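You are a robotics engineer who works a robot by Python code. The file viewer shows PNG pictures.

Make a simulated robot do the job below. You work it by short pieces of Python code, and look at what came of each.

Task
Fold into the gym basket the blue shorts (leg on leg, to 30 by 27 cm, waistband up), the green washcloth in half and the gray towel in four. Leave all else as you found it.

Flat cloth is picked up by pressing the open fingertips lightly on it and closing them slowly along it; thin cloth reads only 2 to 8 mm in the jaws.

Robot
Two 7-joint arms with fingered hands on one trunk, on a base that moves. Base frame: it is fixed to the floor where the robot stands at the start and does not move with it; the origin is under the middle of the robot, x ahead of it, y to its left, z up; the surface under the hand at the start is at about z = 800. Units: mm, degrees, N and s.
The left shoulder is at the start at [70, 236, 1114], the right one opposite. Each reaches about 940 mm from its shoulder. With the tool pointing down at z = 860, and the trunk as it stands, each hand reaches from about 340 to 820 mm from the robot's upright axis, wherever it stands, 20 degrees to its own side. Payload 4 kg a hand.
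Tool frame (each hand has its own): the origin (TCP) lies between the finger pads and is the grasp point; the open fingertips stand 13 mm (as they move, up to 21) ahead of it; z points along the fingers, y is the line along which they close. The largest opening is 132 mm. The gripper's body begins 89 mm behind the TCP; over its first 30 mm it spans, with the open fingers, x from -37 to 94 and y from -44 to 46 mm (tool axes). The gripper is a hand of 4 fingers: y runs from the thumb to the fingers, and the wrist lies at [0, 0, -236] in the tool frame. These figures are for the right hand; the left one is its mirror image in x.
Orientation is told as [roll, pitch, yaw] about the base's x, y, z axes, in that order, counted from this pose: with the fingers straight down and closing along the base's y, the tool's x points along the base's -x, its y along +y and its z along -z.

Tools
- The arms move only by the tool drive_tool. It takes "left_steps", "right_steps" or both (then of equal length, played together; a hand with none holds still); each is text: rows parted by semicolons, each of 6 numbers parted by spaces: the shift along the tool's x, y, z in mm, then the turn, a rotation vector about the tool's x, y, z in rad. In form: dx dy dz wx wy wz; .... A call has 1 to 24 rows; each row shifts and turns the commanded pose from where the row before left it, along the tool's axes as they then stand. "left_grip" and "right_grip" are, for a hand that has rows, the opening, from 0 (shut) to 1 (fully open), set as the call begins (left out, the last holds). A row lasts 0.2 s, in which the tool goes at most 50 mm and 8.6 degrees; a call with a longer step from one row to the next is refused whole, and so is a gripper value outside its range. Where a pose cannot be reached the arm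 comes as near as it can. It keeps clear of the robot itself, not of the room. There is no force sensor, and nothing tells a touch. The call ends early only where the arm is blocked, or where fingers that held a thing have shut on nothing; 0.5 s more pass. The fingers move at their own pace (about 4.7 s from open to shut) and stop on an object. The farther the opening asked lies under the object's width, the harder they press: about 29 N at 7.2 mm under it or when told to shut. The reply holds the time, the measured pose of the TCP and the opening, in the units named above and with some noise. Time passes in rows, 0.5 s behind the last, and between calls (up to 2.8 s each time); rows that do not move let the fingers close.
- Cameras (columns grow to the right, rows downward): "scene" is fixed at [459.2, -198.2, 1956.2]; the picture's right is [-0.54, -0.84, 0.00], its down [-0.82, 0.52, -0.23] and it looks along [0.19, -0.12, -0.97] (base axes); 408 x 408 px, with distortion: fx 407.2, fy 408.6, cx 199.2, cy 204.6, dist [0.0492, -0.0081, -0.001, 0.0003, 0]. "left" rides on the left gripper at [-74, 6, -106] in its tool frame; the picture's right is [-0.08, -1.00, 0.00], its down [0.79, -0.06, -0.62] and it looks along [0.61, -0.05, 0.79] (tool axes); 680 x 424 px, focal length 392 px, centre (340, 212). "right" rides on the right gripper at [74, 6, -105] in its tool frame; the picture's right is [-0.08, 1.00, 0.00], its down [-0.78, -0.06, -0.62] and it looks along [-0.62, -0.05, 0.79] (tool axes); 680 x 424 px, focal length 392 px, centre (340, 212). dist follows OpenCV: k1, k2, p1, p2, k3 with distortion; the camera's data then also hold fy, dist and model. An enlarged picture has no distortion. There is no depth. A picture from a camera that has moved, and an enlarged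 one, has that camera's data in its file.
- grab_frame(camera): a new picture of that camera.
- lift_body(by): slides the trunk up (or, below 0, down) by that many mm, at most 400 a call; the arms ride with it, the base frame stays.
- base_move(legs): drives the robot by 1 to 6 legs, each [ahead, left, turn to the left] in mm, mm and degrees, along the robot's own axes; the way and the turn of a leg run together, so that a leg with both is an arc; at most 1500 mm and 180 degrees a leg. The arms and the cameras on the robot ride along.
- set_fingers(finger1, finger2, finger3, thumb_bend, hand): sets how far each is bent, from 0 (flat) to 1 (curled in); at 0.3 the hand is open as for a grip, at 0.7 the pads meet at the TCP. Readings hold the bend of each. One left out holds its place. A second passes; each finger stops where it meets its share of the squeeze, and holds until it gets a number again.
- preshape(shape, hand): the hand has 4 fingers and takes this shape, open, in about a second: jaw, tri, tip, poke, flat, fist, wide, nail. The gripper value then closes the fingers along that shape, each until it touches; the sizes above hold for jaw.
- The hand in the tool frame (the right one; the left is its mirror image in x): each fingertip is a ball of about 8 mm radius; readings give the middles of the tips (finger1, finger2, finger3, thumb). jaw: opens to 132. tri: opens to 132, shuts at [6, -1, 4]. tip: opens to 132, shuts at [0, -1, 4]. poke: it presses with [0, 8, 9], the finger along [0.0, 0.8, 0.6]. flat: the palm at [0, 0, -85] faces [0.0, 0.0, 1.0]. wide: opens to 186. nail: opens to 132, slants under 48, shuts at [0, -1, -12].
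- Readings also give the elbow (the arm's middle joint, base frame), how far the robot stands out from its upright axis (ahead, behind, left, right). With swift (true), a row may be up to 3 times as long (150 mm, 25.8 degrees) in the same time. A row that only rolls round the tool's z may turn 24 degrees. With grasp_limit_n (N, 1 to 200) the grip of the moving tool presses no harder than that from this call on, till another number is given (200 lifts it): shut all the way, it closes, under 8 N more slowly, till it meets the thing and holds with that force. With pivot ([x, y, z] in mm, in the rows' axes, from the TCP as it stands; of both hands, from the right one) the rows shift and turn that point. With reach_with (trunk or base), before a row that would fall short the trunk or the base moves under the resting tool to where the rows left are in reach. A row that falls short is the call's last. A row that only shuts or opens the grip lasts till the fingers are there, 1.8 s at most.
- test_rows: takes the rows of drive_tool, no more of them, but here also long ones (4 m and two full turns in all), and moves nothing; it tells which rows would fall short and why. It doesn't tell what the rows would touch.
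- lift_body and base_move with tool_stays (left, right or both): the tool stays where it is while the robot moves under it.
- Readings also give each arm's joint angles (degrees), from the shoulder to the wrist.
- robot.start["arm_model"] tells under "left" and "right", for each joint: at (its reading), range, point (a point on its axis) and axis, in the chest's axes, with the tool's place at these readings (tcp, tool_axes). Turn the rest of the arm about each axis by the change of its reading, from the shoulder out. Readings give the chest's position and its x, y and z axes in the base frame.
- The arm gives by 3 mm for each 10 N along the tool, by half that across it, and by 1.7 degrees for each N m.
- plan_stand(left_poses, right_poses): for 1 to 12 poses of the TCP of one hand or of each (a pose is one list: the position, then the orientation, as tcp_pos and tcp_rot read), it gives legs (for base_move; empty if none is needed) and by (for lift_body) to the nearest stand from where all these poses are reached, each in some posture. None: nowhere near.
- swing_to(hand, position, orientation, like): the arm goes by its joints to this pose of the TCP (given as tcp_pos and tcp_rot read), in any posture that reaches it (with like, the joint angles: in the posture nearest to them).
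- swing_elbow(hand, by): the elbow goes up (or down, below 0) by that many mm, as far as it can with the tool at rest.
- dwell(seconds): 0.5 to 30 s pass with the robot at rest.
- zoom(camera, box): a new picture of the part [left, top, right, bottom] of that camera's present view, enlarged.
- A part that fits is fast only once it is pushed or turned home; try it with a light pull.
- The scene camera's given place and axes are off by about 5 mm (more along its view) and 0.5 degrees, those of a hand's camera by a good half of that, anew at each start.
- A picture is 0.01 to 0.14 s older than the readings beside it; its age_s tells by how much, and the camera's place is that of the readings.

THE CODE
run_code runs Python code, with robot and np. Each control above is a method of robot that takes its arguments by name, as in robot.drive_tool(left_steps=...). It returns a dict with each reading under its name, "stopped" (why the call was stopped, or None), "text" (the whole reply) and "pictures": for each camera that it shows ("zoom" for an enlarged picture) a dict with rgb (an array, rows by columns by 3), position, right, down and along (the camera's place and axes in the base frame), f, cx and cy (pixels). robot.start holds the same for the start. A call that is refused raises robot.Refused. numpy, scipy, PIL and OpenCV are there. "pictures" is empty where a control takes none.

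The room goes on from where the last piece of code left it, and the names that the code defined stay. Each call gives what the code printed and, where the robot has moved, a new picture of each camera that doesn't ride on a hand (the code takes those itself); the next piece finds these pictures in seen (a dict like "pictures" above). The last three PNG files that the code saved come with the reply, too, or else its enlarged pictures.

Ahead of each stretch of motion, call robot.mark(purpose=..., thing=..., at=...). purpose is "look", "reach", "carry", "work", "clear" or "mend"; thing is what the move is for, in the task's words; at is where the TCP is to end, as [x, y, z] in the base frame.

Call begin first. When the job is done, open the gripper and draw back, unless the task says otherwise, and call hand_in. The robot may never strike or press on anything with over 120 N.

Request:
begin()

```text
The code runs in /workdir/runs/start0.
t: 0.0
left_tcp_pos: [589.0, 100.4, 942.5]
left_tcp_rot: [-0.1, 0.3, 0.0]
left_opening: 131.8
left_shape: jaw
left_bend: [0.3, 0.3, 0.3, 0.3]
left_fingertips: [[-23.1, 74.4, 5.3], [-0.4, 73.8, 5.9], [22.9, 74.0, 4.7], [-0.3, -76.3, 3.8]]
left_joint angles: [127.9, 12.2, -127.6, 84.2, -65.7, 39.6, -111.8]
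left_elbow: [354.0, 284.0, 1311.1]
right_tcp_pos: [513.0, -453.8, 1052.3]
right_tcp_rot: [-0.2, 0.2, -0.2]
right_opening: 132.0
right_shape: jaw
right_bend: [0.3, 0.3, 0.3, 0.3]
right_fingertips: [[23.2, 73.6, 5.3], [-0.1, 74.4, 5.2], [-22.8, 73.6, 5.0], [-0.5, -74.7, 4.6]]
right_joint angles: [-22.3, 144.4, 15.7, 86.9, -74.1, 49.4, 23.5]
right_elbow: [206.9, -430.9, 1368.0]
trunk travel left (down, up): [-593.0, 347.0]
robot x, y, heading: [1.7, -2.6, 0.0]
stands out: [690.0, 290.0, 360.0, 540.0]
chest position: [4.1, -1.4, 1113.5]
chest axes: [[1.0, 0.0, -0.0036], [0.0, 1.0, 0.0011], [0.0036, -0.0011, 1.0]]
at 0 s; pictures: scene
```

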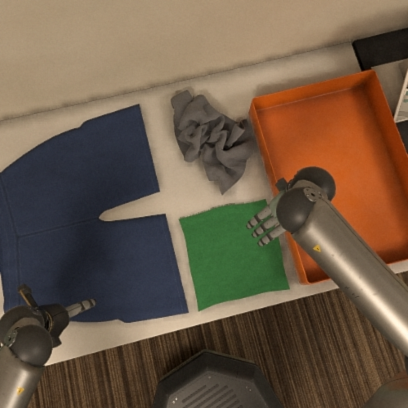

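```python
import numpy as np, cv2, json
from PIL import Image
print(robot.start.keys())
print(robot.start['arm_model'])
for k,v in robot.start['pictures'].items():
    print(k,{a:b for a,b in v.items() if a!='rgb'})
L=robot.grab_frame(camera='left'); R=robot.grab_frame(camera='right')
print(L['text'])
Image.fromarray(L['pictures']['left']['rgb']).save('l0.png')
Image.fromarray(R['pictures']['right']['rgb']).save('r0.png')
Z=robot.zoom(camera='scene',box=[0,0,408,408])
print({a:b for a,b in Z['pictures']['zoom'].items() if a!='rgb'}, Z['pictures']['zoom']['rgb'].shape)
Image.fromarray(Z['pictures']['zoom']['rgb']).save('z0.png')
```

```text
dict_keys(['stopped', 'text', 't', 'left_tcp_pos', 'left_tcp_rot', 'left_opening', 'left_shape', 'left_bend', 'left_fingertips', 'left_joint angles', 'left_elbow', 'right_tcp_pos', 'right_tcp_rot', 'right_opening', 'right_shape', 'right_bend', 'right_fingertips', 'right_joint angles', 'right_elbow', 'trunk travel left (down, up)', 'robot x, y, heading', 'stands out', 'chest position', 'chest axes', 'pictures', 'arm_model'])
{'left': {'at': [127.94, 12.18, -127.59, 84.24, -65.7, 39.57, -111.81], 'range': [[-66.0, 170.0], [-23.0, 147.0], [-147.0, 147.0], [2.0, 144.0], [-84.0, 84.0], [-115.0, 115.0], [-172.0, 172.0]], 'point': [[65.9, 163.5, 0.3], [65.9, 236.8, 0.3], [146.1, 258.8, 63.2], [348.9, 285.9, 198.1], [534.6, 84.9, 130.4], [581.2, 103.3, 70.0], [581.4, 103.1, 15.0]], 'axis': [[0.0, -1.0, 0.0011], [-0.6177, 0.0009, 0.7864], [-0.7687, -0.2116, -0.6035], [0.3883, 0.5955, -0.7033], [-0.7139, -0.2883, -0.6382], [-0.3714, 0.9285, -0.0041], [-0.0029, 0.0032, 1.0]], 'slides': [False, False, False, False, False, False, False], 'tcp': [581.9, 102.5, -166.3], 'tool_axes': [[-1.0, 0.0002, -0.0029], [0.0002, 1.0, -0.0032], [0.0029, -0.0032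, -1.0]]}, 'right': {'at': [-22.29, 144.37, 15.74, 86.91, -74.15, 49.44, 23.47], 'range': [[-66.0, 170.0], [-23.0, 147.0], [-147.0, 147.0], [2.0, 144.0], [-84.0, 84.0], [-115.0, 115.0], [-172.0, 172.0]], 'point': [[65.9, -161.0, 0.7], [65.9, -234.3, 0.8], [97.8, -294.9, 79.3], [201.9, -429.4, 255.9], [480.7, -395.1, 230.9], [504.4, -450.2, 180.4], [504.7, -450.5, 125.4]], 'axis': [[0.0, -1.0, 0.0011], [-0.9267, 0.0004, 0.3759], [0.3055, -0.5816, 0.7539], [-0.0407, 0.7831, 0.6206], [0.2538, -0.5927, 0.7644], [0.9185, 0.3954, 0.0015], [0.0043, -0.006, -1.0]], 'slides': [False, False, False, False, False, False, False], 'tcp': [505.5, -451.6, -56.0], 'tool_axes': [[-1.0, 0.0032, -0.0043], [0.0032, 1.0, -0.006], [0.0043, -0.006, -1.0]]}}
scene {'position': array([ 459.2, -198.2, 1956.2]), 'right': array([-0.5366, -0.8438,  0.    ]), 'down': array([-0.8218,  0.5226, -0.2271]), 'along': array([ 0.1917, -0.1219, -0.9739]), 'f': 407.2, 'cx': 199.2, 'cy': 204.6, 'fy': 408.6, 'dist': array([ 0.0492, -0.0081, -0.001 ,  0.0003,  0.    ]), 'model': 'radial', 'age_s': 0.024}
right {'position': array([ 439.3, -448.3, 1157.4]), 'right': array([ 0.08  ,  0.9968, -0.0041]), 'down': array([ 0.7855, -0.0604,  0.6158]), 'along': array([ 0.6136, -0.0525, -0.7879]), 'f': 392.3, 'cx': 340.0, 'cy': 212.0, 'age_s': 0.026}
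left {'position': array([ 664.4,  106. , 1047.9]), 'right': array([ 7.78e-02, -9.97e-01,  9.00e-04]), 'down': array([-0.783 , -0.0606,  0.619 ]), 'along': array([-0.617 , -0.0489, -0.7855]), 'f': 392.3, 'cx': 340.0, 'cy': 212.0, 'age_s': 0.044}
taken
{'position': array([ 459.2, -198.2, 1956.2]), 'right': array([-0.5366, -0.8438,  0.    ]), 'down': array([-0.8218,  0.5226, -0.2271]), 'along': array([ 0.1917, -0.1219, -0.9739]), 'f': 412.0, 'cx': 199.3, 'cy': 204.2, 'age_s': 0.024} (408, 408, 3)
at 0 s; pictures: l0.png, r0.png, z0.png
```

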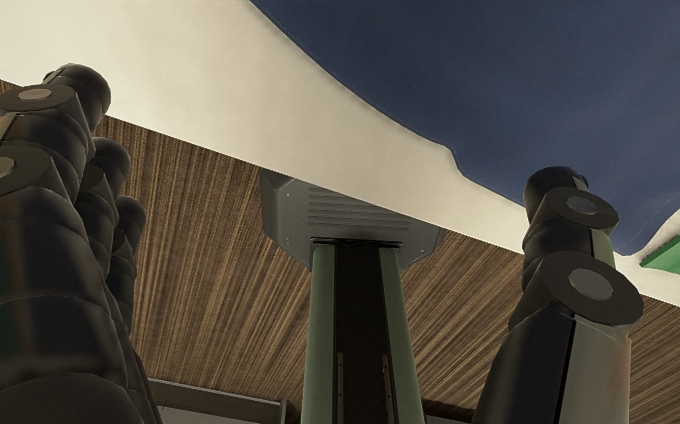

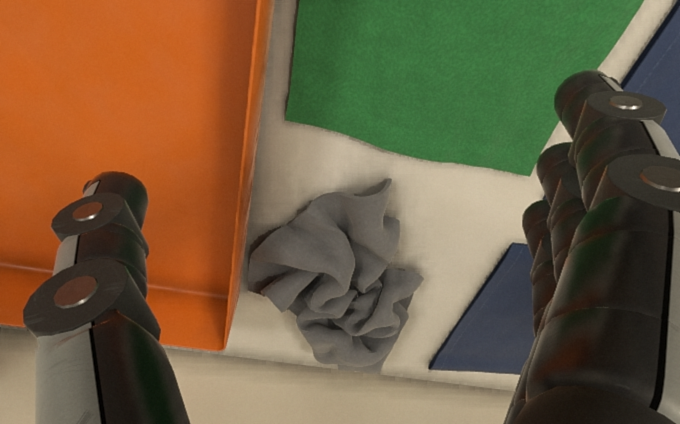

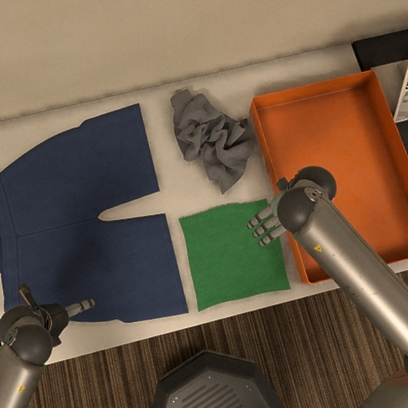

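```python
def zoom(cam,box,name=None):
    r=robot.zoom(camera=cam,box=box); p=r['pictures']['zoom']
    if name: Image.fromarray(p['rgb']).resize((p['rgb'].shape[1]*2,p['rgb'].shape[0]*2),Image.BICUBIC).save(name)
    return p
z1=zoom('scene',[0,90,240,330],'z1.png')
z2=zoom('scene',[140,70,300,230],'z2.png')
z3=zoom('scene',[208,30,408,330],'z3.png')
for z in (z1,z2,z3): print({a:b for a,b in z.items() if a!='rgb'}, z['rgb'].shape)
```

```text
{'position': array([ 459.2, -198.2, 1956.2]), 'right': array([-0.5366, -0.8438,  0.    ]), 'down': array([-0.8218,  0.5226, -0.2271]), 'along': array([ 0.1917, -0.1219, -0.9739]), 'f': 697.7, 'cx': 337.8, 'cy': 194.7, 'age_s': 0.024} (408, 408, 3)
{'position': array([ 459.2, -198.2, 1956.2]), 'right': array([-0.5366, -0.8438,  0.    ]), 'down': array([-0.8218,  0.5226, -0.2271]), 'along': array([ 0.1917, -0.1219, -0.9739]), 'f': 1040.8, 'cx': 151.1, 'cy': 341.8, 'age_s': 0.024} (408, 408, 3)
{'position': array([ 459.2, -198.2, 1956.2]), 'right': array([-0.5366, -0.8438,  0.    ]), 'down': array([-0.8218,  0.5226, -0.2271]), 'along': array([ 0.1917, -0.1219, -0.9739]), 'f': 559.6, 'cx': 121.5, 'cy': 236.7, 'age_s': 0.024} (408, 408, 3)
at 0 s; pictures: z1.png, z2.png, z3.png
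```

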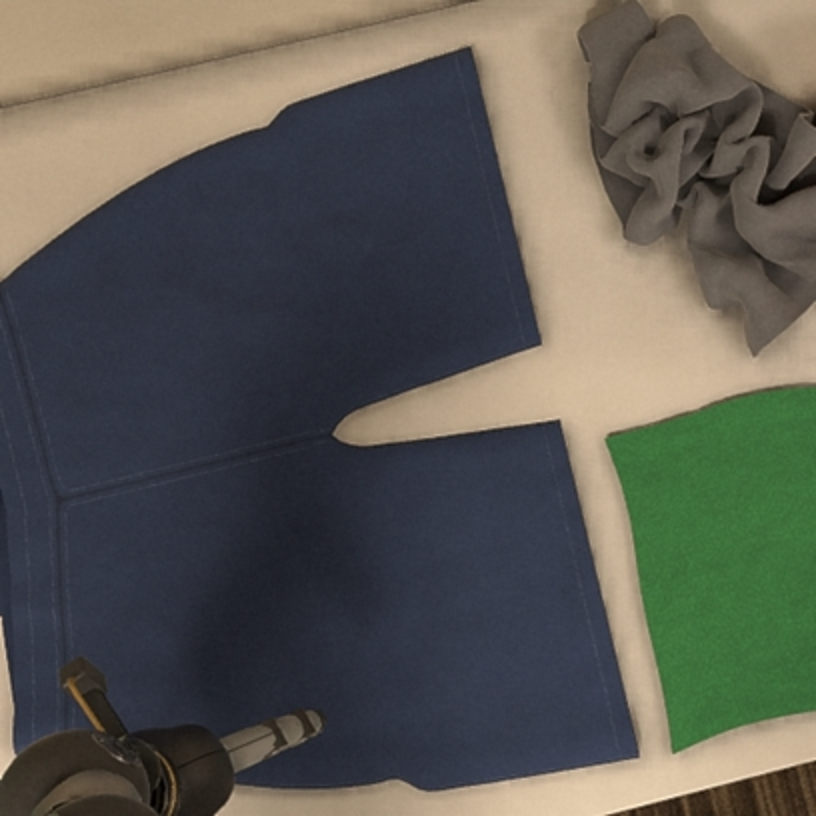

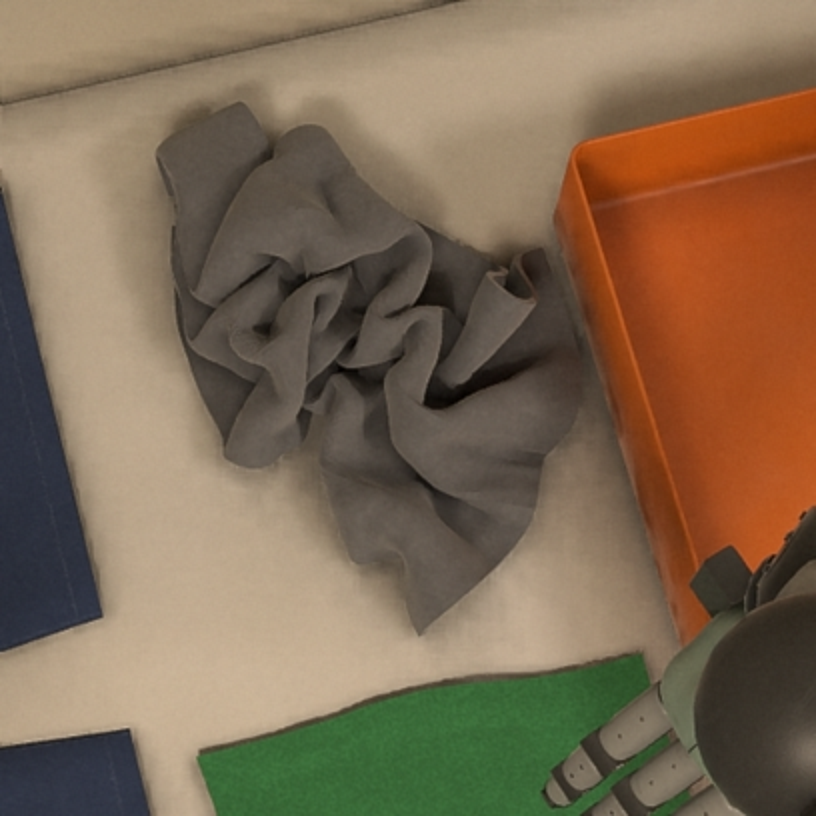

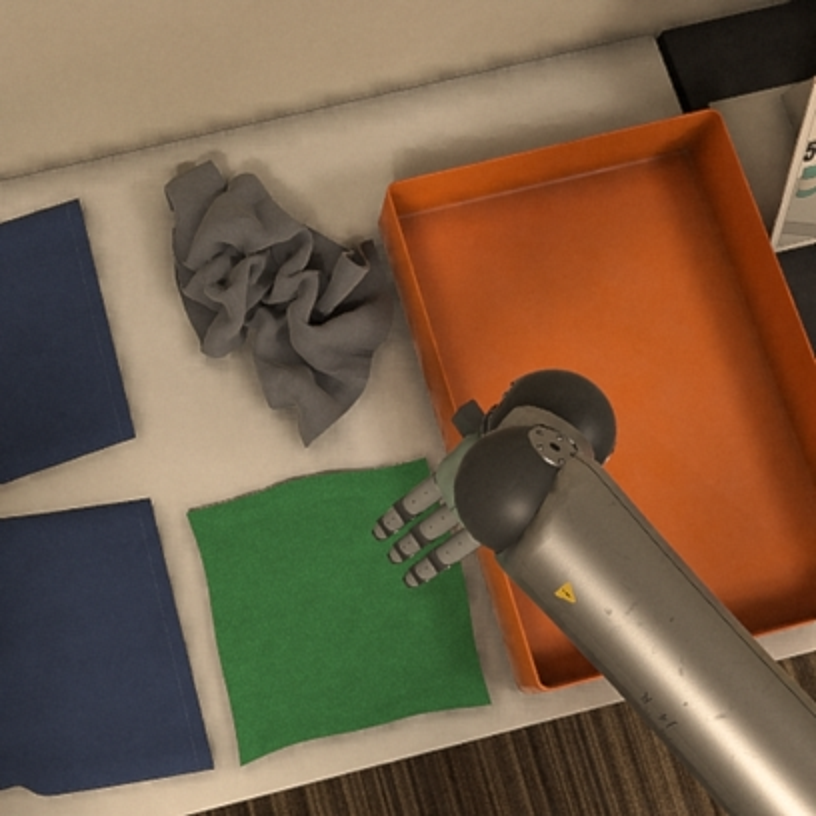

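```python
from scipy.spatial.transform import Rotation as Rot
def ray(p,u,v):
    if 'dist' in p and p.get('dist') is not None:
        K=np.array([[p['f'],0,p['cx']],[0,p.get('fy',p['f']),p['cy']],[0,0,1]])
        x,y=cv2.undistortPoints(np.array([[[u,v]]],float),K,np.array(p['dist'],float))[0,0]
    else:
        x=(u-p['cx'])/p['f']; y=(v-p['cy'])/p['f']
    d=x*np.array(p['right'])+y*np.array(p['down'])+np.array(p['along'])
    return np.array(p['position'],float),d/np.linalg.norm(d)
def onz(p,u,v,z=800):
    o,d=ray(p,u,v); return o+d*(z-o[2])/d[2]
def proj(p,P):
    P=np.asarray(P,float)-p['position']
    x=P@p['right']; y=P@p['down']; z=P@p['along']
    x=x/z;y=y/z
    if 'dist' in p and p.get('dist') is not None:
        k1,k2,p1,p2,k3=p['dist']; r2=x*x+y*y; s=1+k1*r2+k2*r2**2+k3*r2**3
        x,y=x*s+2*p1*x*y+p2*(r2+2*x*x), y*s+p1*(r2+2*y*y)+2*p2*x*y
    u=p['f']*x+p['cx']; v=p.get('fy',p['f'])*y+p['cy']
    return np.stack([np.where(z>0,u,-1e4),np.where(z>0,v,-1e4)],-1)
def tri(obs):
    A=np.zeros((3,3));b=np.zeros(3); rs=[]
    for p,u,v in obs:
        o,d=ray(p,u,v); M=np.eye(3)-np.outer(d,d); A+=M;b+=M@o; rs.append((o,M))
    X=np.linalg.solve(A,b); return X,[round(float(np.linalg.norm(M@(X-o))),1) for o,M in rs]
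r0=R['pictures']['right']; l0=L['pictures']['left']; s0=robot.start['pictures']['scene']
print('green far-left',tri([(z2,200/2,752/2),(r0,530,175)]))
print('green far-right',tri([(z2,641/2,654/2),(r0,286,121)]))
print('shorts far hem outer',tri([(z1,471/2,47/2),(r0,429,368)]))
print('shorts far hem inner',tri([(z1,541/2,345/2),(r0,513,243)]))
print('towel corner',tri([(z2,419/2,634/2),(r0,390,178)]))
print('basket corner',tri([(z2,578/2,146/2),(r0,224,349)]))
print('green near-left', tri([(z1,674/2,752/2),(l0,639,264)]))
for n,(u,v) in dict(e1=(0,376),e2=(408,270),w1=(0,120),w2=(352,41)).items(): print(n,onz(s0,u,v))
```

```text
green far-left (array([ 680.30846199, -270.28238472,  807.94612658]), [3.1, 3.1])
green far-right (array([ 596.40885311, -513.63857654,  809.44274009]), [0.4, 0.4])
shorts far hem outer (array([1048.68225619, -354.05506145,  807.4193664 ]), [2.4, 2.4])
shorts far hem inner (array([ 780.38419796, -265.7678549 ,  802.58946101]), [0.8, 0.8])
towel corner (array([ 675.2311415 , -414.74240246,  800.36265612]), [0.3, 0.3])
basket corner (array([ 848.08908441, -625.53472702,  887.53700237]), [3.0, 3.0])
green near-left (array([ 434.2584209 , -180.63576261,  802.06774908]), [1.5, 1.5])
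e1 [578.98929161 342.88588061 800.        ]
e2 [ 218.89800863 -731.93877136  800.        ]
w1 [1230.30506043   24.88987316  800.        ]
w2 [  874.09657531 -1034.85273679   800.        ]
at 0 s; pictures: none, as the robot has not moved
```

```python
TH=np.radians(-18.5)
EX=np.array([np.cos(TH),np.sin(TH),0]);EY=np.array([-np.sin(TH),np.cos(TH),0]);EZ=np.array([0,0,1.])
def T2B(a,b,z=800): return a*EX+b*EY+z*EZ
def B2T(P): P=np.asarray(P,float); return np.array([P@EX,P@EY,P[2]])
def ortho(p,arange=(380,1220),brange=(-950,650),z=800,s=0.8,name=None,grid=100,marks=()):
    # picture: up = +a (to the wall), left = +b
    H=int((arange[1]-arange[0])*s);W=int((brange[1]-brange[0])*s)
    a=arange[1]-(np.arange(H)+.5)/s; b=brange[1]-(np.arange(W)+.5)/s
    A,B=np.meshgrid(a,b,indexing='ij')
    P=A[...,None]*EX+B[...,None]*EY+z*EZ
    uv=proj(p,P.reshape(-1,3)).reshape(H,W,2).astype(np.float32)
    im=cv2.remap(np.ascontiguousarray(p['rgb']),uv[...,0],uv[...,1],cv2.INTER_CUBIC)
    im=im.copy()
    if grid:
        ov=im.copy()
        for aa in range(int(np.ceil(arange[0]/grid))*grid,int(arange[1])+1,grid):
            y=int((arange[1]-aa)*s); cv2.line(ov,(0,y),(W,y),(255,255,0),1); cv2.putText(im,str(aa),(2,y-2),0,0.4,(255,255,255),1);cv2.putText(ov,str(aa),(2,y-2),0,0.4,(255,255,255),1)
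        for bb in range(int(np.ceil(brange[0]/grid))*grid,int(brange[1])+1,grid):
            x=int((brange[1]-bb)*s); cv2.line(ov,(x,0),(x,H),(255,255,0),1); cv2.putText(im,str(bb),(x+2,12),0,0.4,(255,255,255),1);cv2.putText(ov,str(bb),(x+2,12),0,0.4,(255,255,255),1)
        im=cv2.addWeighted(im,0.75,ov,0.25,0)
    for m in marks:
        cv2.circle(im,(int((brange[1]-m[1])*s),int((arange[1]-m[0])*s)),4,(255,0,0),1)
    if name: Image.fromarray(im).save(name)
    return im
ortho(s0,name='o0.png')
for n,(p,u,v,z) in dict(hemFO=(z1,471/2,47/2,803),hemFI=(z1,541/2,345/2,803),hemNI=(z1,560/2,420/2,803),hemNO=(z1,638/2,757/2,803),crotch=(z1,333/2,434/2,803),cw=(z1,60/2,498/2,803),waistF=(z1,0,283/2,803),waistN=(z1,15/2,745/2,803),
   gFL=(z3,188/2,510/2,803),gFR=(z3,426/2,459/2,803),gNR=(z3,489/2,704/2,803),gNL=(z3,241/2,765/2,803),
   bFL=(z3,390/2,184/2,887),bFR=(z3,718/2,111/2,887),bNL=(z3,536/2,690/2,887),bflF=(z3,402/2,216/2,803),bfrF=(z3,690/2,148/2,803),e1=(s0,0,376,800),e2=(s0,408,270,800),w1=(s0,0,120,800),w2=(s0,352,41,800)).items():
    print(n,B2T(onz(p,u,v,z)).round(0))
print(B2T(robot.start['left_tcp_pos']),B2T(robot.start['right_tcp_pos']))
```

```text
hemFO [1111.   -5.  803.]
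hemFI [825.  -5. 803.]
hemNI [757.  -6. 803.]
hemNO [474.  -5. 803.]
crotch [792. 182. 803.]
cw [793. 413. 803.]
waistF [992. 437. 803.]
waistN [603. 477. 803.]
gFL [735. -42. 803.]
gFR [ 728. -299.  803.]
gNR [ 468. -290.  803.]
gNL [470. -33. 803.]
bFL [1004. -326.  887.]
bFR [1002. -687.  887.]
bNL [ 471. -319.  887.]
bflF [1003. -351.  803.]
bfrF [1005. -691.  803.]
e1 [440. 509. 800.]
e2 [ 440. -625.  800.]
w1 [1159.  414.  800.]
w2 [1157. -704.  800.]
[526.70524541 282.10413761 942.5       ] [ 630.4828882 -267.571986  1052.3      ]
at 0 s; pictures: o0.png
```

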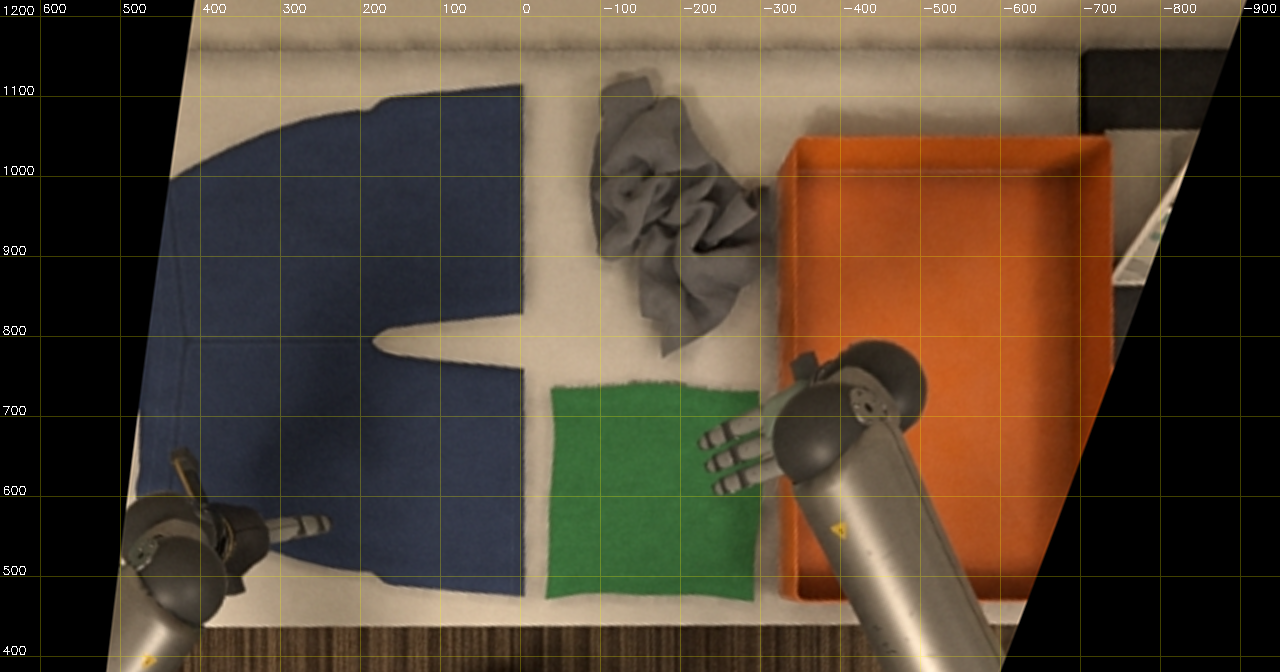

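```python
zb=zoom('scene',[130,288,310,408],'zb.png')
zl=zoom('left',[220,130,480,424],'zl.png')
def rpy2R(rpy): return Rot.from_euler('xyz',rpy,degrees=True).as_matrix()@np.diag([-1.,1,-1])
def R2rpy(Rm): return Rot.from_matrix(Rm@np.diag([-1.,1,-1])).as_euler('xyz',degrees=True)
RT=np.stack([EX,EY,EZ],1)
def ori(yaw,lean=0,leandir=0):
    # table-frame yaw; lean: fingers point toward the table direction leandir (0=+a, 90=+b)
    d=np.radians(leandir); ax=np.array([np.sin(d),-np.cos(d),0])
    return RT@Rot.from_rotvec(ax*np.radians(lean)).as_matrix()@Rot.from_euler('z',yaw,degrees=True).as_matrix()@np.diag([-1.,1,-1])
def pose6(p,Rm): return [float(x) for x in list(T2B(*p))+list(R2rpy(Rm))]
print(B2T(ori(0,30)[:,2]))
for lean in (0,20,35):
    r=robot.plan_stand(left_poses=[pose6((975,440,818),ori(180,lean*.5)),pose6((610,440,830),ori(180))],right_poses=[pose6((1080,30,818),ori(0,lean)),pose6((505,30,830),ori(0))])
    print(lean,r['text'])
for z in (200,250,300,350): print(z,[onz(s0,u,v,z).round(0) for u,v in ((205,350),(160,385),(255,365),(278,398))])
```

```text
[ 5.00000000e-01  1.88350986e-17 -8.66025404e-01]
0 legs: [[450.0, -75.0, 0.0], [0.0, 0.0, -15.0]]
by: 200.0
20 legs: [[450.0, 0.0, 0.0], [0.0, 0.0, -15.0]]
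by: 200.0
35 legs: [[450.0, 0.0, 0.0], [0.0, 0.0, -15.0]]
by: 200.0
200 [array([ 281., -113.,  200.]), array([268., 109., 200.]), array([ 126., -253.,  200.]), array([ -22., -261.,  200.])]
250 [array([ 286., -115.,  250.]), array([273., 100., 250.]), array([ 135., -251.,  250.]), array([  -8., -259.,  250.])]
300 [array([ 291., -118.,  300.]), array([279.,  91., 300.]), array([ 145., -249.,  300.]), array([   6., -257.,  300.])]
350 [array([ 296., -120.,  350.]), array([284.,  82., 350.]), array([ 154., -248.,  350.]), array([  19., -256.,  350.])]
at 0 s; pictures: scene, zb.png, zl.png
```

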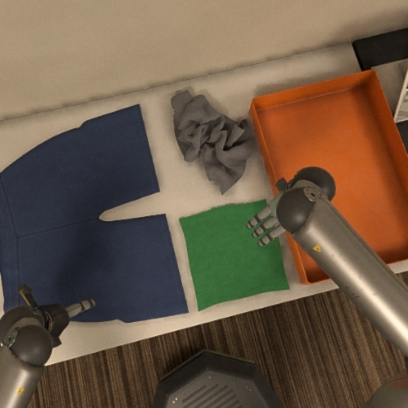

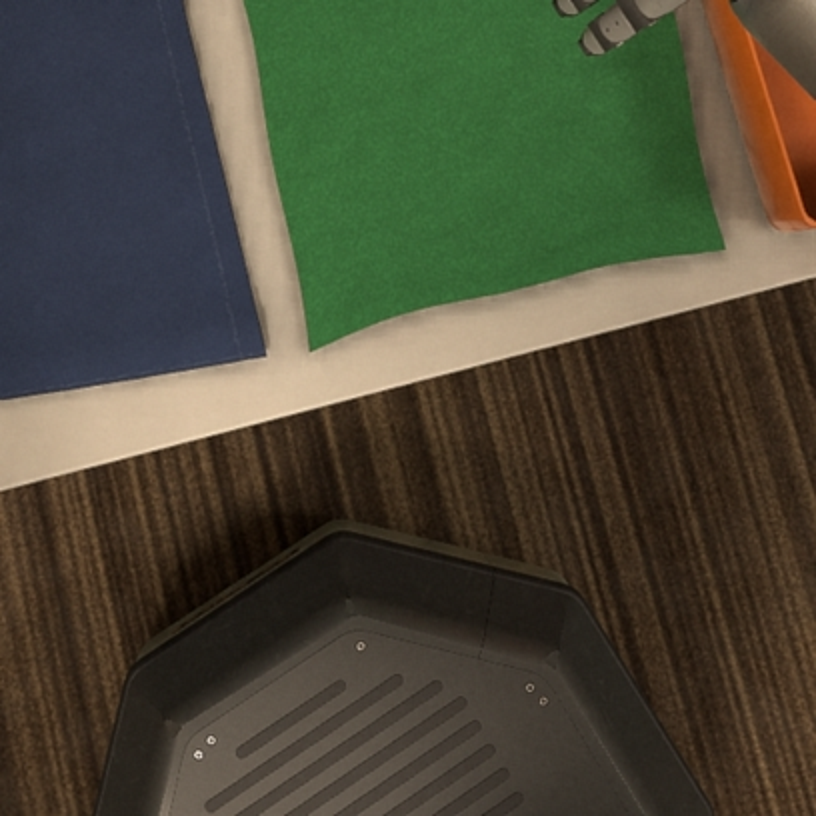

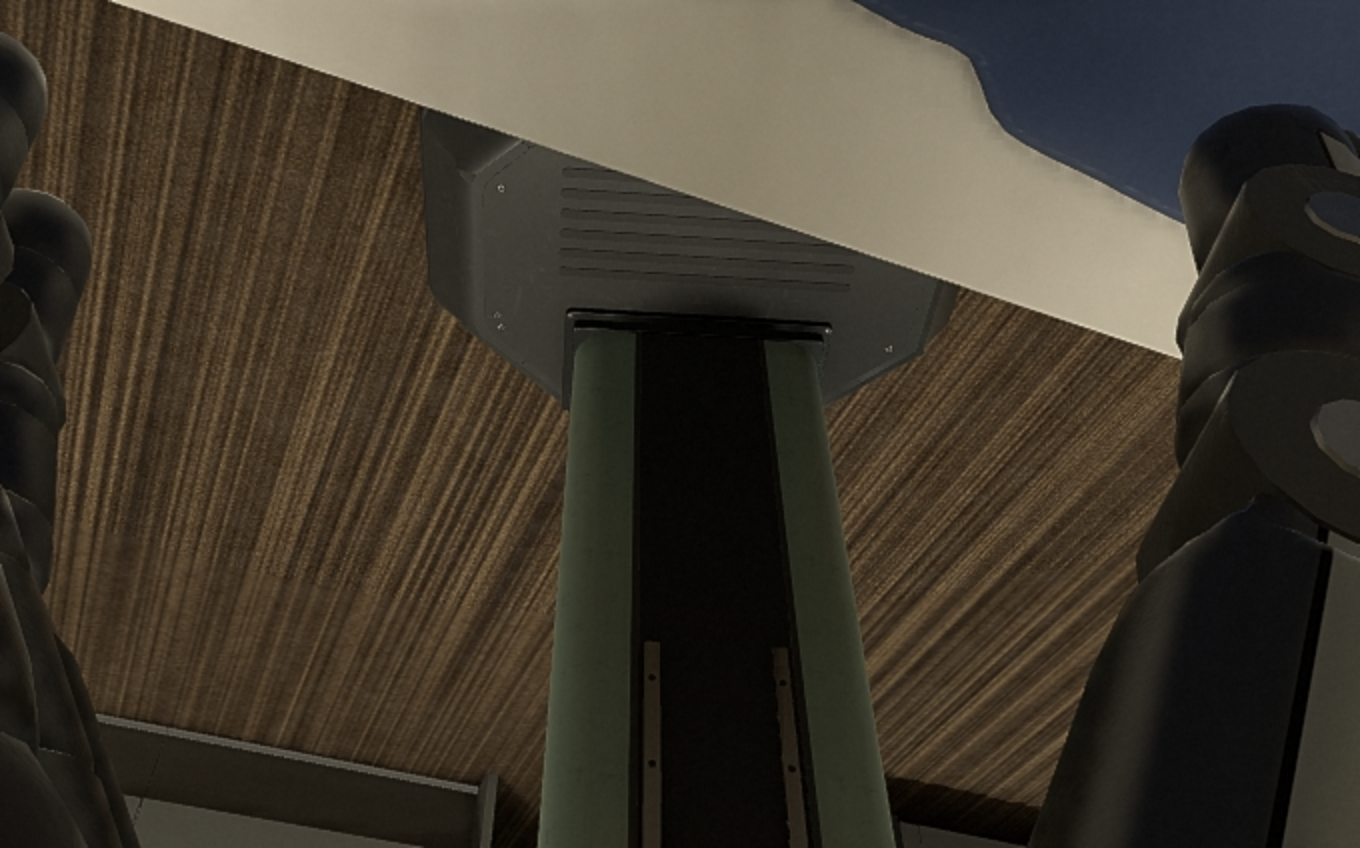

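```python
from scipy.optimize import least_squares
AM=robot.start['arm_model']
def fk(h,q,pts=False):
    m=AM[h]; Rm=np.eye(3); t=np.zeros(3); P=[]
    for i in range(7):
        p=np.array(m['point'][i]); ax=np.array(m['axis'][i]); ax=ax/np.linalg.norm(ax)
        P.append(Rm@p+t)
        Ri=Rot.from_rotvec(ax*np.radians(q[i]-m['at'][i])).as_matrix()
        t=t+Rm@(p-Ri@p); Rm=Rm@Ri
    pos=Rm@np.array(m['tcp'])+t; Ro=Rm@np.array(m['tool_axes']).T
    return (pos,Ro,P) if pts else (pos,Ro)
def ik(h,pos,Rm,q0,margin=3):
    rg=np.array(AM[h]['range']); lo=rg[:,0]+margin; hi=rg[:,1]-margin; q0=np.clip(q0,lo+.01,hi-.01)
    def f(q):
        p,Ro=fk(h,q); return np.r_[p-pos,Rot.from_matrix(Ro@Rm.T).as_rotvec()*400,(q-q0)*0.02]
    s=least_squares(f,q0,bounds=(lo,hi),max_nfev=60)
    return s.x,np.linalg.norm(s.fun[:3]),np.degrees(np.linalg.norm(s.fun[3:6])/400)
def chest_pose(p,Rm,stand):
    a,b,z=stand
    return np.array(p,float)-np.array([a+3,b,z]), RT.T@Rm
qR0=np.array(AM['right']['at']);qL0=np.array(AM['left']['at'])
for stand in ((150,230,1114),(300,230,1114),(340,230,1114),(300,230,1200),(300,230,1020)):
    print(stand)
    for h,p,yaw,q0 in (('right',(1080,30,818),0,qR0),('left',(975,440,818),180,qL0),('right',(505,30,830),0,qR0),('left',(610,440,830),180,qL0)):
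        out=[]
        for lean in (0,15,30,45,-20):
            if h=='left': q=q0.copy(); q[6]=68
            else: q=q0
            q,e,er=ik(h,*chest_pose(p,ori(yaw,lean),stand),q); out.append((lean,round(e),round(er)))
        print('  ',h,p,out)
for u,v in ((239,378),(312,400),(400,402),(450,410)): print(B2T(onz(l0,u,v,0)).round())
print(tri([(zb,358/2,620/2),(zl,540/2,140/2)]))
```

```text
(150, 230, 1114)
   right (1080, 30, 818) [(0, 239, 21), (15, 208, 16), (30, 184, 11), (45, 168, 7), (-20, 285, 30)]
   left (975, 440, 818) [(0, 62, 7), (15, 14, 1), (30, 0, 0), (45, 0, 0), (-20, 127, 16)]
   right (505, 30, 830) [(0, 0, 0), (15, 43, 3), (30, 86, 6), (45, 126, 4), (-20, 0, 0)]
   left (610, 440, 830) [(0, 0, 0), (15, 0, 0), (30, 2, 0), (45, 33, 1), (-20, 0, 0)]
(300, 230, 1114)
   right (1080, 30, 818) [(0, 141, 14), (15, 108, 9), (30, 81, 6), (45, 67, 4), (-20, 192, 21)]
   left (975, 440, 818) [(0, 0, 0), (15, 0, 0), (30, 0, 0), (45, 0, 0), (-20, 40, 5)]
   right (505, 30, 830) [(0, 106, 9), (15, 151, 12), (30, 202, 14), (45, 158, 12), (-20, 46, 4)]
   left (610, 440, 830) [(0, 31, 3), (15, 76, 6), (30, 122, 7), (45, 137, 6), (-20, 0, 0)]
(340, 230, 1114)
   right (1080, 30, 818) [(0, 118, 12), (15, 84, 7), (30, 58, 4), (45, 45, 3), (-20, 169, 19)]
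   left (975, 440, 818) [(0, 0, 0), (15, 0, 0), (30, 0, 0), (45, 0, 0), (-20, 18, 2)]
   right (505, 30, 830) [(0, 134, 11), (15, 180, 15), (30, 184, 14), (45, 155, 14), (-20, 74, 6)]
   left (610, 440, 830) [(0, 60, 5), (15, 106, 8), (30, 151, 9), (45, 166, 8), (-20, 0, 0)]
(300, 230, 1200)
   right (1080, 30, 818) [(0, 169, 14), (15, 141, 10), (30, 122, 6), (45, 115, 5), (-20, 214, 21)]
   left (975, 440, 818) [(0, 0, 0), (15, 0, 0), (30, 0, 0), (45, 0, 0), (-20, 40, 5)]
   right (505, 30, 830) [(0, 84, 7), (15, 129, 9), (30, 106, 6), (45, 63, 5), (-20, 25, 2)]
   left (610, 440, 830) [(0, 9, 1), (15, 50, 3), (30, 79, 2), (45, 65, 3), (-20, 0, 0)]
(300, 230, 1020)
   right (1080, 30, 818) [(0, 127, 14), (15, 89, 9), (30, 56, 5), (45, 31, 2), (-20, 183, 21)]
   left (975, 440, 818) [(0, 0, 0), (15, 0, 0), (30, 0, 0), (45, 0, 0), (-20, 49, 7)]
   right (505, 30, 830) [(0, 108, 8), (15, 149, 12), (30, 192, 16), (45, 236, 19), (-20, 52, 4)]
   left (610, 440, 830) [(0, 31, 3), (15, 76, 6), (30, 121, 10), (45, 166, 13), (-20, 0, 0)]
[-1356.    42.     0.]
[-1427.  -381.     0.]
[-1260.  -835.     0.]
[-1233. -1140.     0.]
(array([229.78339308,  27.08575415, 386.15692124]), [121.5, 121.5])
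at 0 s; pictures: none, as the robot has not moved
```

```python
qRm=np.array([127.9,12.2,127.6,84.2,65.7,39.6,0.])
for sg in ((1,1,1),(1,-1,1),(-1,1,1),(-1,-1,1),(1,1,-1),(1,-1,-1),(-1,1,-1),(-1,-1,-1)):
    q=qL0*np.array([1,1,sg[0],1,sg[1],sg[2],0]); p,Ro,P=fk('right',q,True); print(sg,p.round(),Ro[:,2].round(2),P[3].round())
print(fk('left',qL0,True)[0])
```

```text
(1, 1, 1) [ 582. -100. -166.] [ 0.  0. -1.] [ 349. -283.  199.]
(1, -1, 1) [397. 183. 168.] [-0.54  0.84 -0.01] [ 349. -283.  199.]
(-1, 1, 1) [ 236. -765.   42.] [-0.78 -0.59 -0.2 ] [ 341. -332.  192.]
(-1, -1, 1) [ 517. -482. -217.] [ 0.05  0.25 -0.97] [ 341. -332.  192.]
(1, 1, -1) [ 797. -187.   26.] [ 0.91 -0.36 -0.19] [ 349. -283.  199.]
(1, -1, -1) [612.  97. 360.] [0.37 0.47 0.8 ] [ 349. -283.  199.]
(-1, 1, -1) [ 459. -804.  241.] [ 0.16 -0.75  0.64] [ 341. -332.  192.]
(-1, -1, -1) [ 740. -521.  -18.] [ 0.99  0.08 -0.13] [ 341. -332.  192.]
[ 581.9  102.5 -166.3]
at 0 s; pictures: none, as the robot has not moved
```

```python
import time
def fast_fk_factory(h):
    m=AM[h]; pts=np.array(m['point']); ax=np.array(m['axis']); ax=ax/np.linalg.norm(ax,axis=1)[:,None]; at=np.array(m['at'])
    Ks=[np.array([[0,-a[2],a[1]],[a[2],0,-a[0]],[-a[1],a[0],0]]) for a in ax]; K2=[k@k for k in Ks]; tcp=np.array(m['tcp']); TA=np.array(m['tool_axes']).T
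    def f(q):
        Rm=np.eye(3); t=np.zeros(3); P=np.zeros((7,3)); A=np.zeros((7,3)); d=np.radians(q-at)
        for i in range(7):
            P[i]=Rm@pts[i]+t; A[i]=Rm@ax[i]
            Ri=np.eye(3)+np.sin(d[i])*Ks[i]+(1-np.cos(d[i]))*K2[i]
            t=t+Rm@(pts[i]-Ri@pts[i]); Rm=Rm@Ri
        return Rm@tcp+t,Rm@TA,P,A
    return f
FK={h:fast_fk_factory(h) for h in ('left','right')}
def ik(h,pos,Rm,q0,margin=3,it=80):
    rg=np.array(AM[h]['range']); lo=rg[:,0]+margin; hi=rg[:,1]-margin; q=np.clip(np.array(q0,float),lo,hi)
    for k in range(it):
        p,Ro,P,A=FK[h](q); e=np.r_[pos-p,cv2.Rodrigues(Rm@Ro.T)[0].ravel()*400]
        if np.linalg.norm(e)<0.3: break
        J=np.vstack([np.cross(A,p-P).T,A.T*400]); act=np.ones(7)
        for _ in range(3):
            Ja=J*act; dq=Ja.T@np.linalg.solve(Ja@Ja.T+np.eye(6)*(20**2+np.linalg.norm(e)*40),e)
            bad=((q<=lo+1e-6)&(dq<0))|((q>=hi-1e-6)&(dq>0))
            if not bad.any(): break
            act[bad]=0
        q=np.clip(q+np.clip(np.degrees(dq),-15,15),lo,hi)
    return q,np.linalg.norm(e[:3]),np.degrees(np.linalg.norm(e[3:])/400)
qM=np.array([127.9,12.2,-127.6,84.2,-65.7,39.6,68])
for stand in ((150,230,1114),(260,230,1114),(300,230,1114),(340,230,1114),(300,230,1200),(300,230,1300)):
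    print(stand)
    for h,p,yaw in (('right',(1080,30,818),0),('left',(975,440,818),180),('right',(505,30,830),0),('left',(610,440,830),180)):
        out=[]
        for lean in (-30,-15,0,15,30,45):
            q,e,er=ik(h,*chest_pose(p,ori(yaw,lean),stand),qM); out.append((lean,round(e),round(er)))
            if lean==0: qq=q
        print('  ',h,p,out,qq.round())
```

```text
(150, 230, 1114)
   right (1080, 30, 818) [(-30, 222, 27), (-15, 179, 20), (0, 138, 13), (15, 92, 8), (30, 44, 3), (45, 4, 0)] [  98.    2. -144.   27.  -49.   45.   46.]
   left (975, 440, 818) [(-30, 160, 20), (-15, 111, 13), (0, 62, 7), (15, 14, 1), (30, 0, 0), (45, 0, 0)] [  97.   -0. -144.   23.  -61.   49.   37.]
   right (505, 30, 830) [(-30, 0, 0), (-15, 0, 0), (0, 0, 0), (15, 42, 3), (30, 85, 5), (45, 114, 3)] [ 125.   44. -125.  141.  -66.    9.   91.]
   left (610, 440, 830) [(-30, 0, 0), (-15, 0, 0), (0, 0, 0), (15, 0, 0), (30, 2, 0), (45, 33, 1)] [ 125.   37. -131.  120.  -62.   15.   76.]
(260, 230, 1114)
   right (1080, 30, 818) [(-30, 157, 20), (-15, 107, 13), (0, 59, 7), (15, 11, 1), (30, 0, 0), (45, 0, 0)] [  97.   -1. -144.   23.  -61.   50.   37.]
   left (975, 440, 818) [(-30, 95, 13), (-15, 46, 6), (0, 0, 0), (15, 0, 0), (30, 0, 0), (45, 0, 0)] [ 104.    4. -144.   41.  -61.   48.   43.]
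   right (505, 30, 830) [(-30, 0, 0), (-15, 31, 3), (0, 76, 6), (15, 122, 10), (30, 161, 10), (45, 160, 4)] [ 103.   45. -103.  141.  -81.   10.   95.]
   left (610, 440, 830) [(-30, 0, 0), (-15, 0, 0), (0, 1, 0), (15, 47, 4), (30, 91, 5), (45, 121, 3)] [ 108.   51. -105.  141.  -81.    7.   89.]
(300, 230, 1114)
   right (1080, 30, 818) [(-30, 134, 17), (-15, 84, 10), (0, 34, 4), (15, 0, 0), (30, 0, 0), (45, 0, 0)] [  97.   -1. -144.   24.  -64.   50.   35.]
   left (975, 440, 818) [(-30, 73, 10), (-15, 23, 3), (0, 0, 0), (15, 0, 0), (30, 0, 0), (45, 0, 0)] [ 111.   12. -141.   63.  -56.   39.   53.]
   right (505, 30, 830) [(-30, 15, 1), (-15, 59, 5), (0, 104, 9), (15, 149, 12), (30, 176, 11), (45, 203, 11)] [ 101.   42. -103.  141.  -81.    9.   98.]
   left (610, 440, 830) [(-30, 0, 0), (-15, 0, 0), (0, 31, 3), (15, 76, 6), (30, 122, 7), (45, 137, 6)] [ 107.   50. -104.  141.  -81.    9.   90.]
(340, 230, 1114)
   right (1080, 30, 818) [(-30, 110, 14), (-15, 61, 7), (0, 10, 1), (15, 0, 0), (30, 0, 0), (45, 0, 0)] [  98.   -1. -144.   25.  -68.   51.   34.]
   left (975, 440, 818) [(-30, 51, 7), (-15, 1, 0), (0, 0, 0), (15, 0, 0), (30, 0, 0), (45, 0, 0)] [ 115.   18. -138.   77.  -56.   32.   58.]
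   right (505, 30, 830) [(-30, 43, 4), (-15, 87, 7), (0, 132, 11), (15, 171, 13), (30, 202, 11), (45, 226, 14)] [  97.   36. -103.  141.  -81.    8.  104.]
   left (610, 440, 830) [(-30, 0, 0), (-15, 14, 1), (0, 60, 5), (15, 106, 8), (30, 151, 9), (45, 150, 6)] [ 105.   48. -104.  141.  -81.    9.   92.]
(300, 230, 1200)
   right (1080, 30, 818) [(-30, 135, 17), (-15, 86, 10), (0, 37, 4), (15, 0, 0), (30, 0, 0), (45, 0, 0)] [  89.   -1. -144.   21.  -57.   47.   39.]
   left (975, 440, 818) [(-30, 74, 9), (-15, 24, 3), (0, 0, 0), (15, 0, 0), (30, 0, 0), (45, 0, 0)] [ 102.   11. -143.   59.  -49.   35.   55.]
   right (505, 30, 830) [(-30, 0, 0), (-15, 32, 3), (0, 77, 5), (15, 116, 5), (30, 105, 6), (45, 98, 1)] [  80.   43. -107.  141.  -81.  -18.   97.]
   left (610, 440, 830) [(-30, 0, 0), (-15, 0, 0), (0, 9, 1), (15, 50, 3), (30, 79, 2), (45, 65, 3)] [  89.   50. -104.  141.  -81.  -11.   90.]
(300, 230, 1300)
   right (1080, 30, 818) [(-30, 144, 17), (-15, 98, 11), (0, 51, 5), (15, 5, 0), (30, 0, 0), (45, 0, 0)] [  81.    0. -144.   22.  -47.   41.   46.]
   left (975, 440, 818) [(-30, 83, 10), (-15, 34, 4), (0, 0, 0), (15, 0, 0), (30, 0, 0), (45, 0, 0)] [  89.    8. -144.   47.  -44.   33.   54.]
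   right (505, 30, 830) [(-30, 0, 0), (-15, 0, 0), (0, 14, 1), (15, 32, 0), (30, 18, 1), (45, 21, 3)] [  60.   48. -106.  141.  -81.  -42.   93.]
   left (610, 440, 830) [(-30, 0, 0), (-15, 0, 0), (0, 0, 0), (15, 0, 0), (30, 0, 0), (45, 0, 0)] [  98.   37. -141.  132.  -49.  -23.   84.]
at 0 s; pictures: none, as the robot has not moved
```

```python
for u,v in ((115,125),(135,200),(140,370),(30,90)): print('floor',B2T(onz(l0,u,v,0)).round())
ST={}
def upd(r):
    for k,v in r.items():
        if k not in ('pictures','text'): ST[k]=v
    return r
upd(robot.start)
def cur(h): return np.array(ST[h+'_tcp_pos'],float), rpy2R(ST[h+'_tcp_rot'])
def show(r=None):
    if r is not None and r.get('stopped'): print('STOPPED:',r['stopped'])
    for h in ('left','right'):
        p,Rm=cur(h); Rt=RT.T@Rm
        print(h,B2T(p).round(1),'z',Rt[:,2].round(2),'y',Rt[:,1].round(2),'open',ST[h+'_opening'],'q',np.round(ST[h+'_joint angles']).astype(int).tolist())
    x,y,hd=ST['robot x, y, heading']; print('base',B2T([x,y,0])[:2].round(),round(hd+18.5,1),'chest z',ST['chest position'][2],'t',ST['t'])
def base_to(a,b,hd=0,**kw):
    x,y,h0=ST['robot x, y, heading']; d=T2B(a,b,0)[:2]-np.array([x,y]); turn=(hd-18.5)-h0
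    m=np.radians(h0+turn/2); k=1/np.sinc(np.radians(turn)/2/np.pi)
    leg=[float(k*(np.cos(m)*d[0]+np.sin(m)*d[1])),float(k*(-np.sin(m)*d[0]+np.cos(m)*d[1])),float(turn)]
    r=upd(robot.base_move(legs=[leg],**kw)); show(r); return r
def mark(purpose,thing,p): robot.mark(purpose=purpose,thing=thing,at=[float(x) for x in T2B(*p)])
def grab(cam,name=None):
    p=robot.grab_frame(camera=cam)['pictures'][cam]
    if name: Image.fromarray(p['rgb']).save(name)
    return p
q,e,er=ik('right',*chest_pose((385,-40,1010),ori(0),(0,235,1114)),qM); print(q.round(),e,er)
mark('reach','blue shorts',(589,335,942))
base_to(0,235)
mark('look','room for the base under the table',(385,-40,1010))
p6=pose6((385,-40,1010),ori(0))
r=upd(robot.swing_to(hand='right',position=p6[:3],orientation=p6[3:],like=[float(x) for x in q])); show(r)
r1=grab('right','r1.png'); l1=grab('left','l1.png')
```

```text
floor [-122.  713.    0.]
floor [-382.  635.    0.]
floor [-1473.   515.     0.]
floor [-103.  933.    0.]
[ 155.   52. -128.  129.  -81.   39.   67.] 0.006223873047964488 0.0
left [587.7 333.6 942.3] z [-0.01 -0.   -1.  ] y [-0.  1. -0.] open 131.8 q [128, 12, -128, 84, -66, 40, -112]
right [ 512.1 -220.7 1052.4] z [-0. -0. -1.] y [ 0.  1. -0.] open 132.0 q [-22, 144, 16, 87, -74, 50, 23]
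base [ -3. 233.] -0.4 chest z 1113.4 t 2.2
left [587.5 333.  942.4] z [-0.01 -0.   -1.  ] y [-0.  1. -0.] open 131.8 q [128, 12, -128, 84, -66, 40, -112]
right [ 385.   -40.1 1009.9] z [-0. -0. -1.] y [-0.  1. -0.] open 132.0 q [156, 51, -127, 130, -81, 40, 68]
base [ -3. 233.] -0.4 chest z 1113.3 t 9.9
at 10 s; pictures: scene, r1.png, l1.png
```

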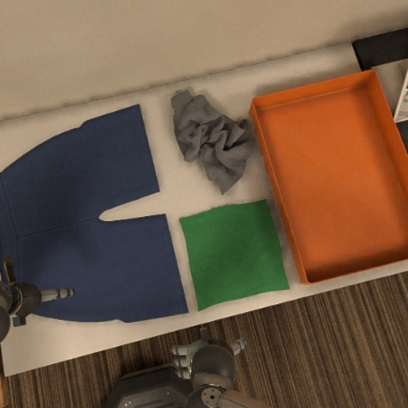

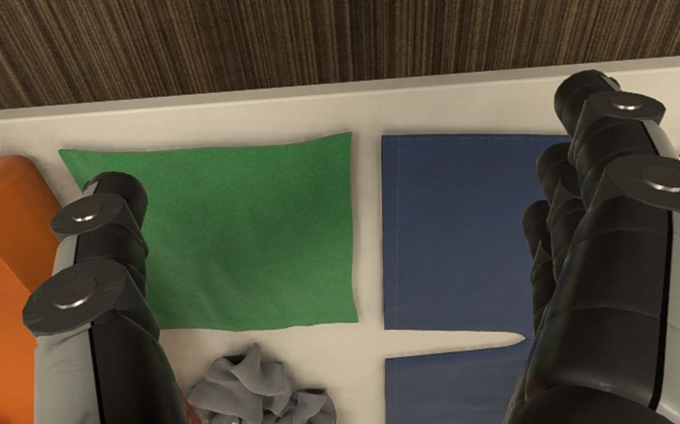

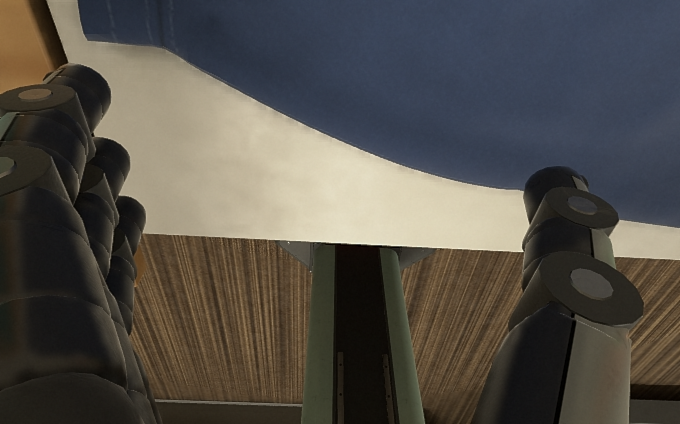

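```python
s1=seen['scene']
za=zoom('scene',[0,280,128,408],'za.png')
zl=zoom('left',[0,0,240,150],'zl.png')
a=ortho(r1,arange=(300,900),brange=(-900,900),z=0,s=0.6)
b=ortho(l1,arange=(-600,900),brange=(-300,1000),z=0,s=0.4)
b=np.pad(b,((0,0),(0,a.shape[1]-b.shape[1]),(0,0)))
Image.fromarray(np.vstack([a,b])).save('of.png')
```

```text
at 10 s; pictures: za.png, zl.png, of.png
```

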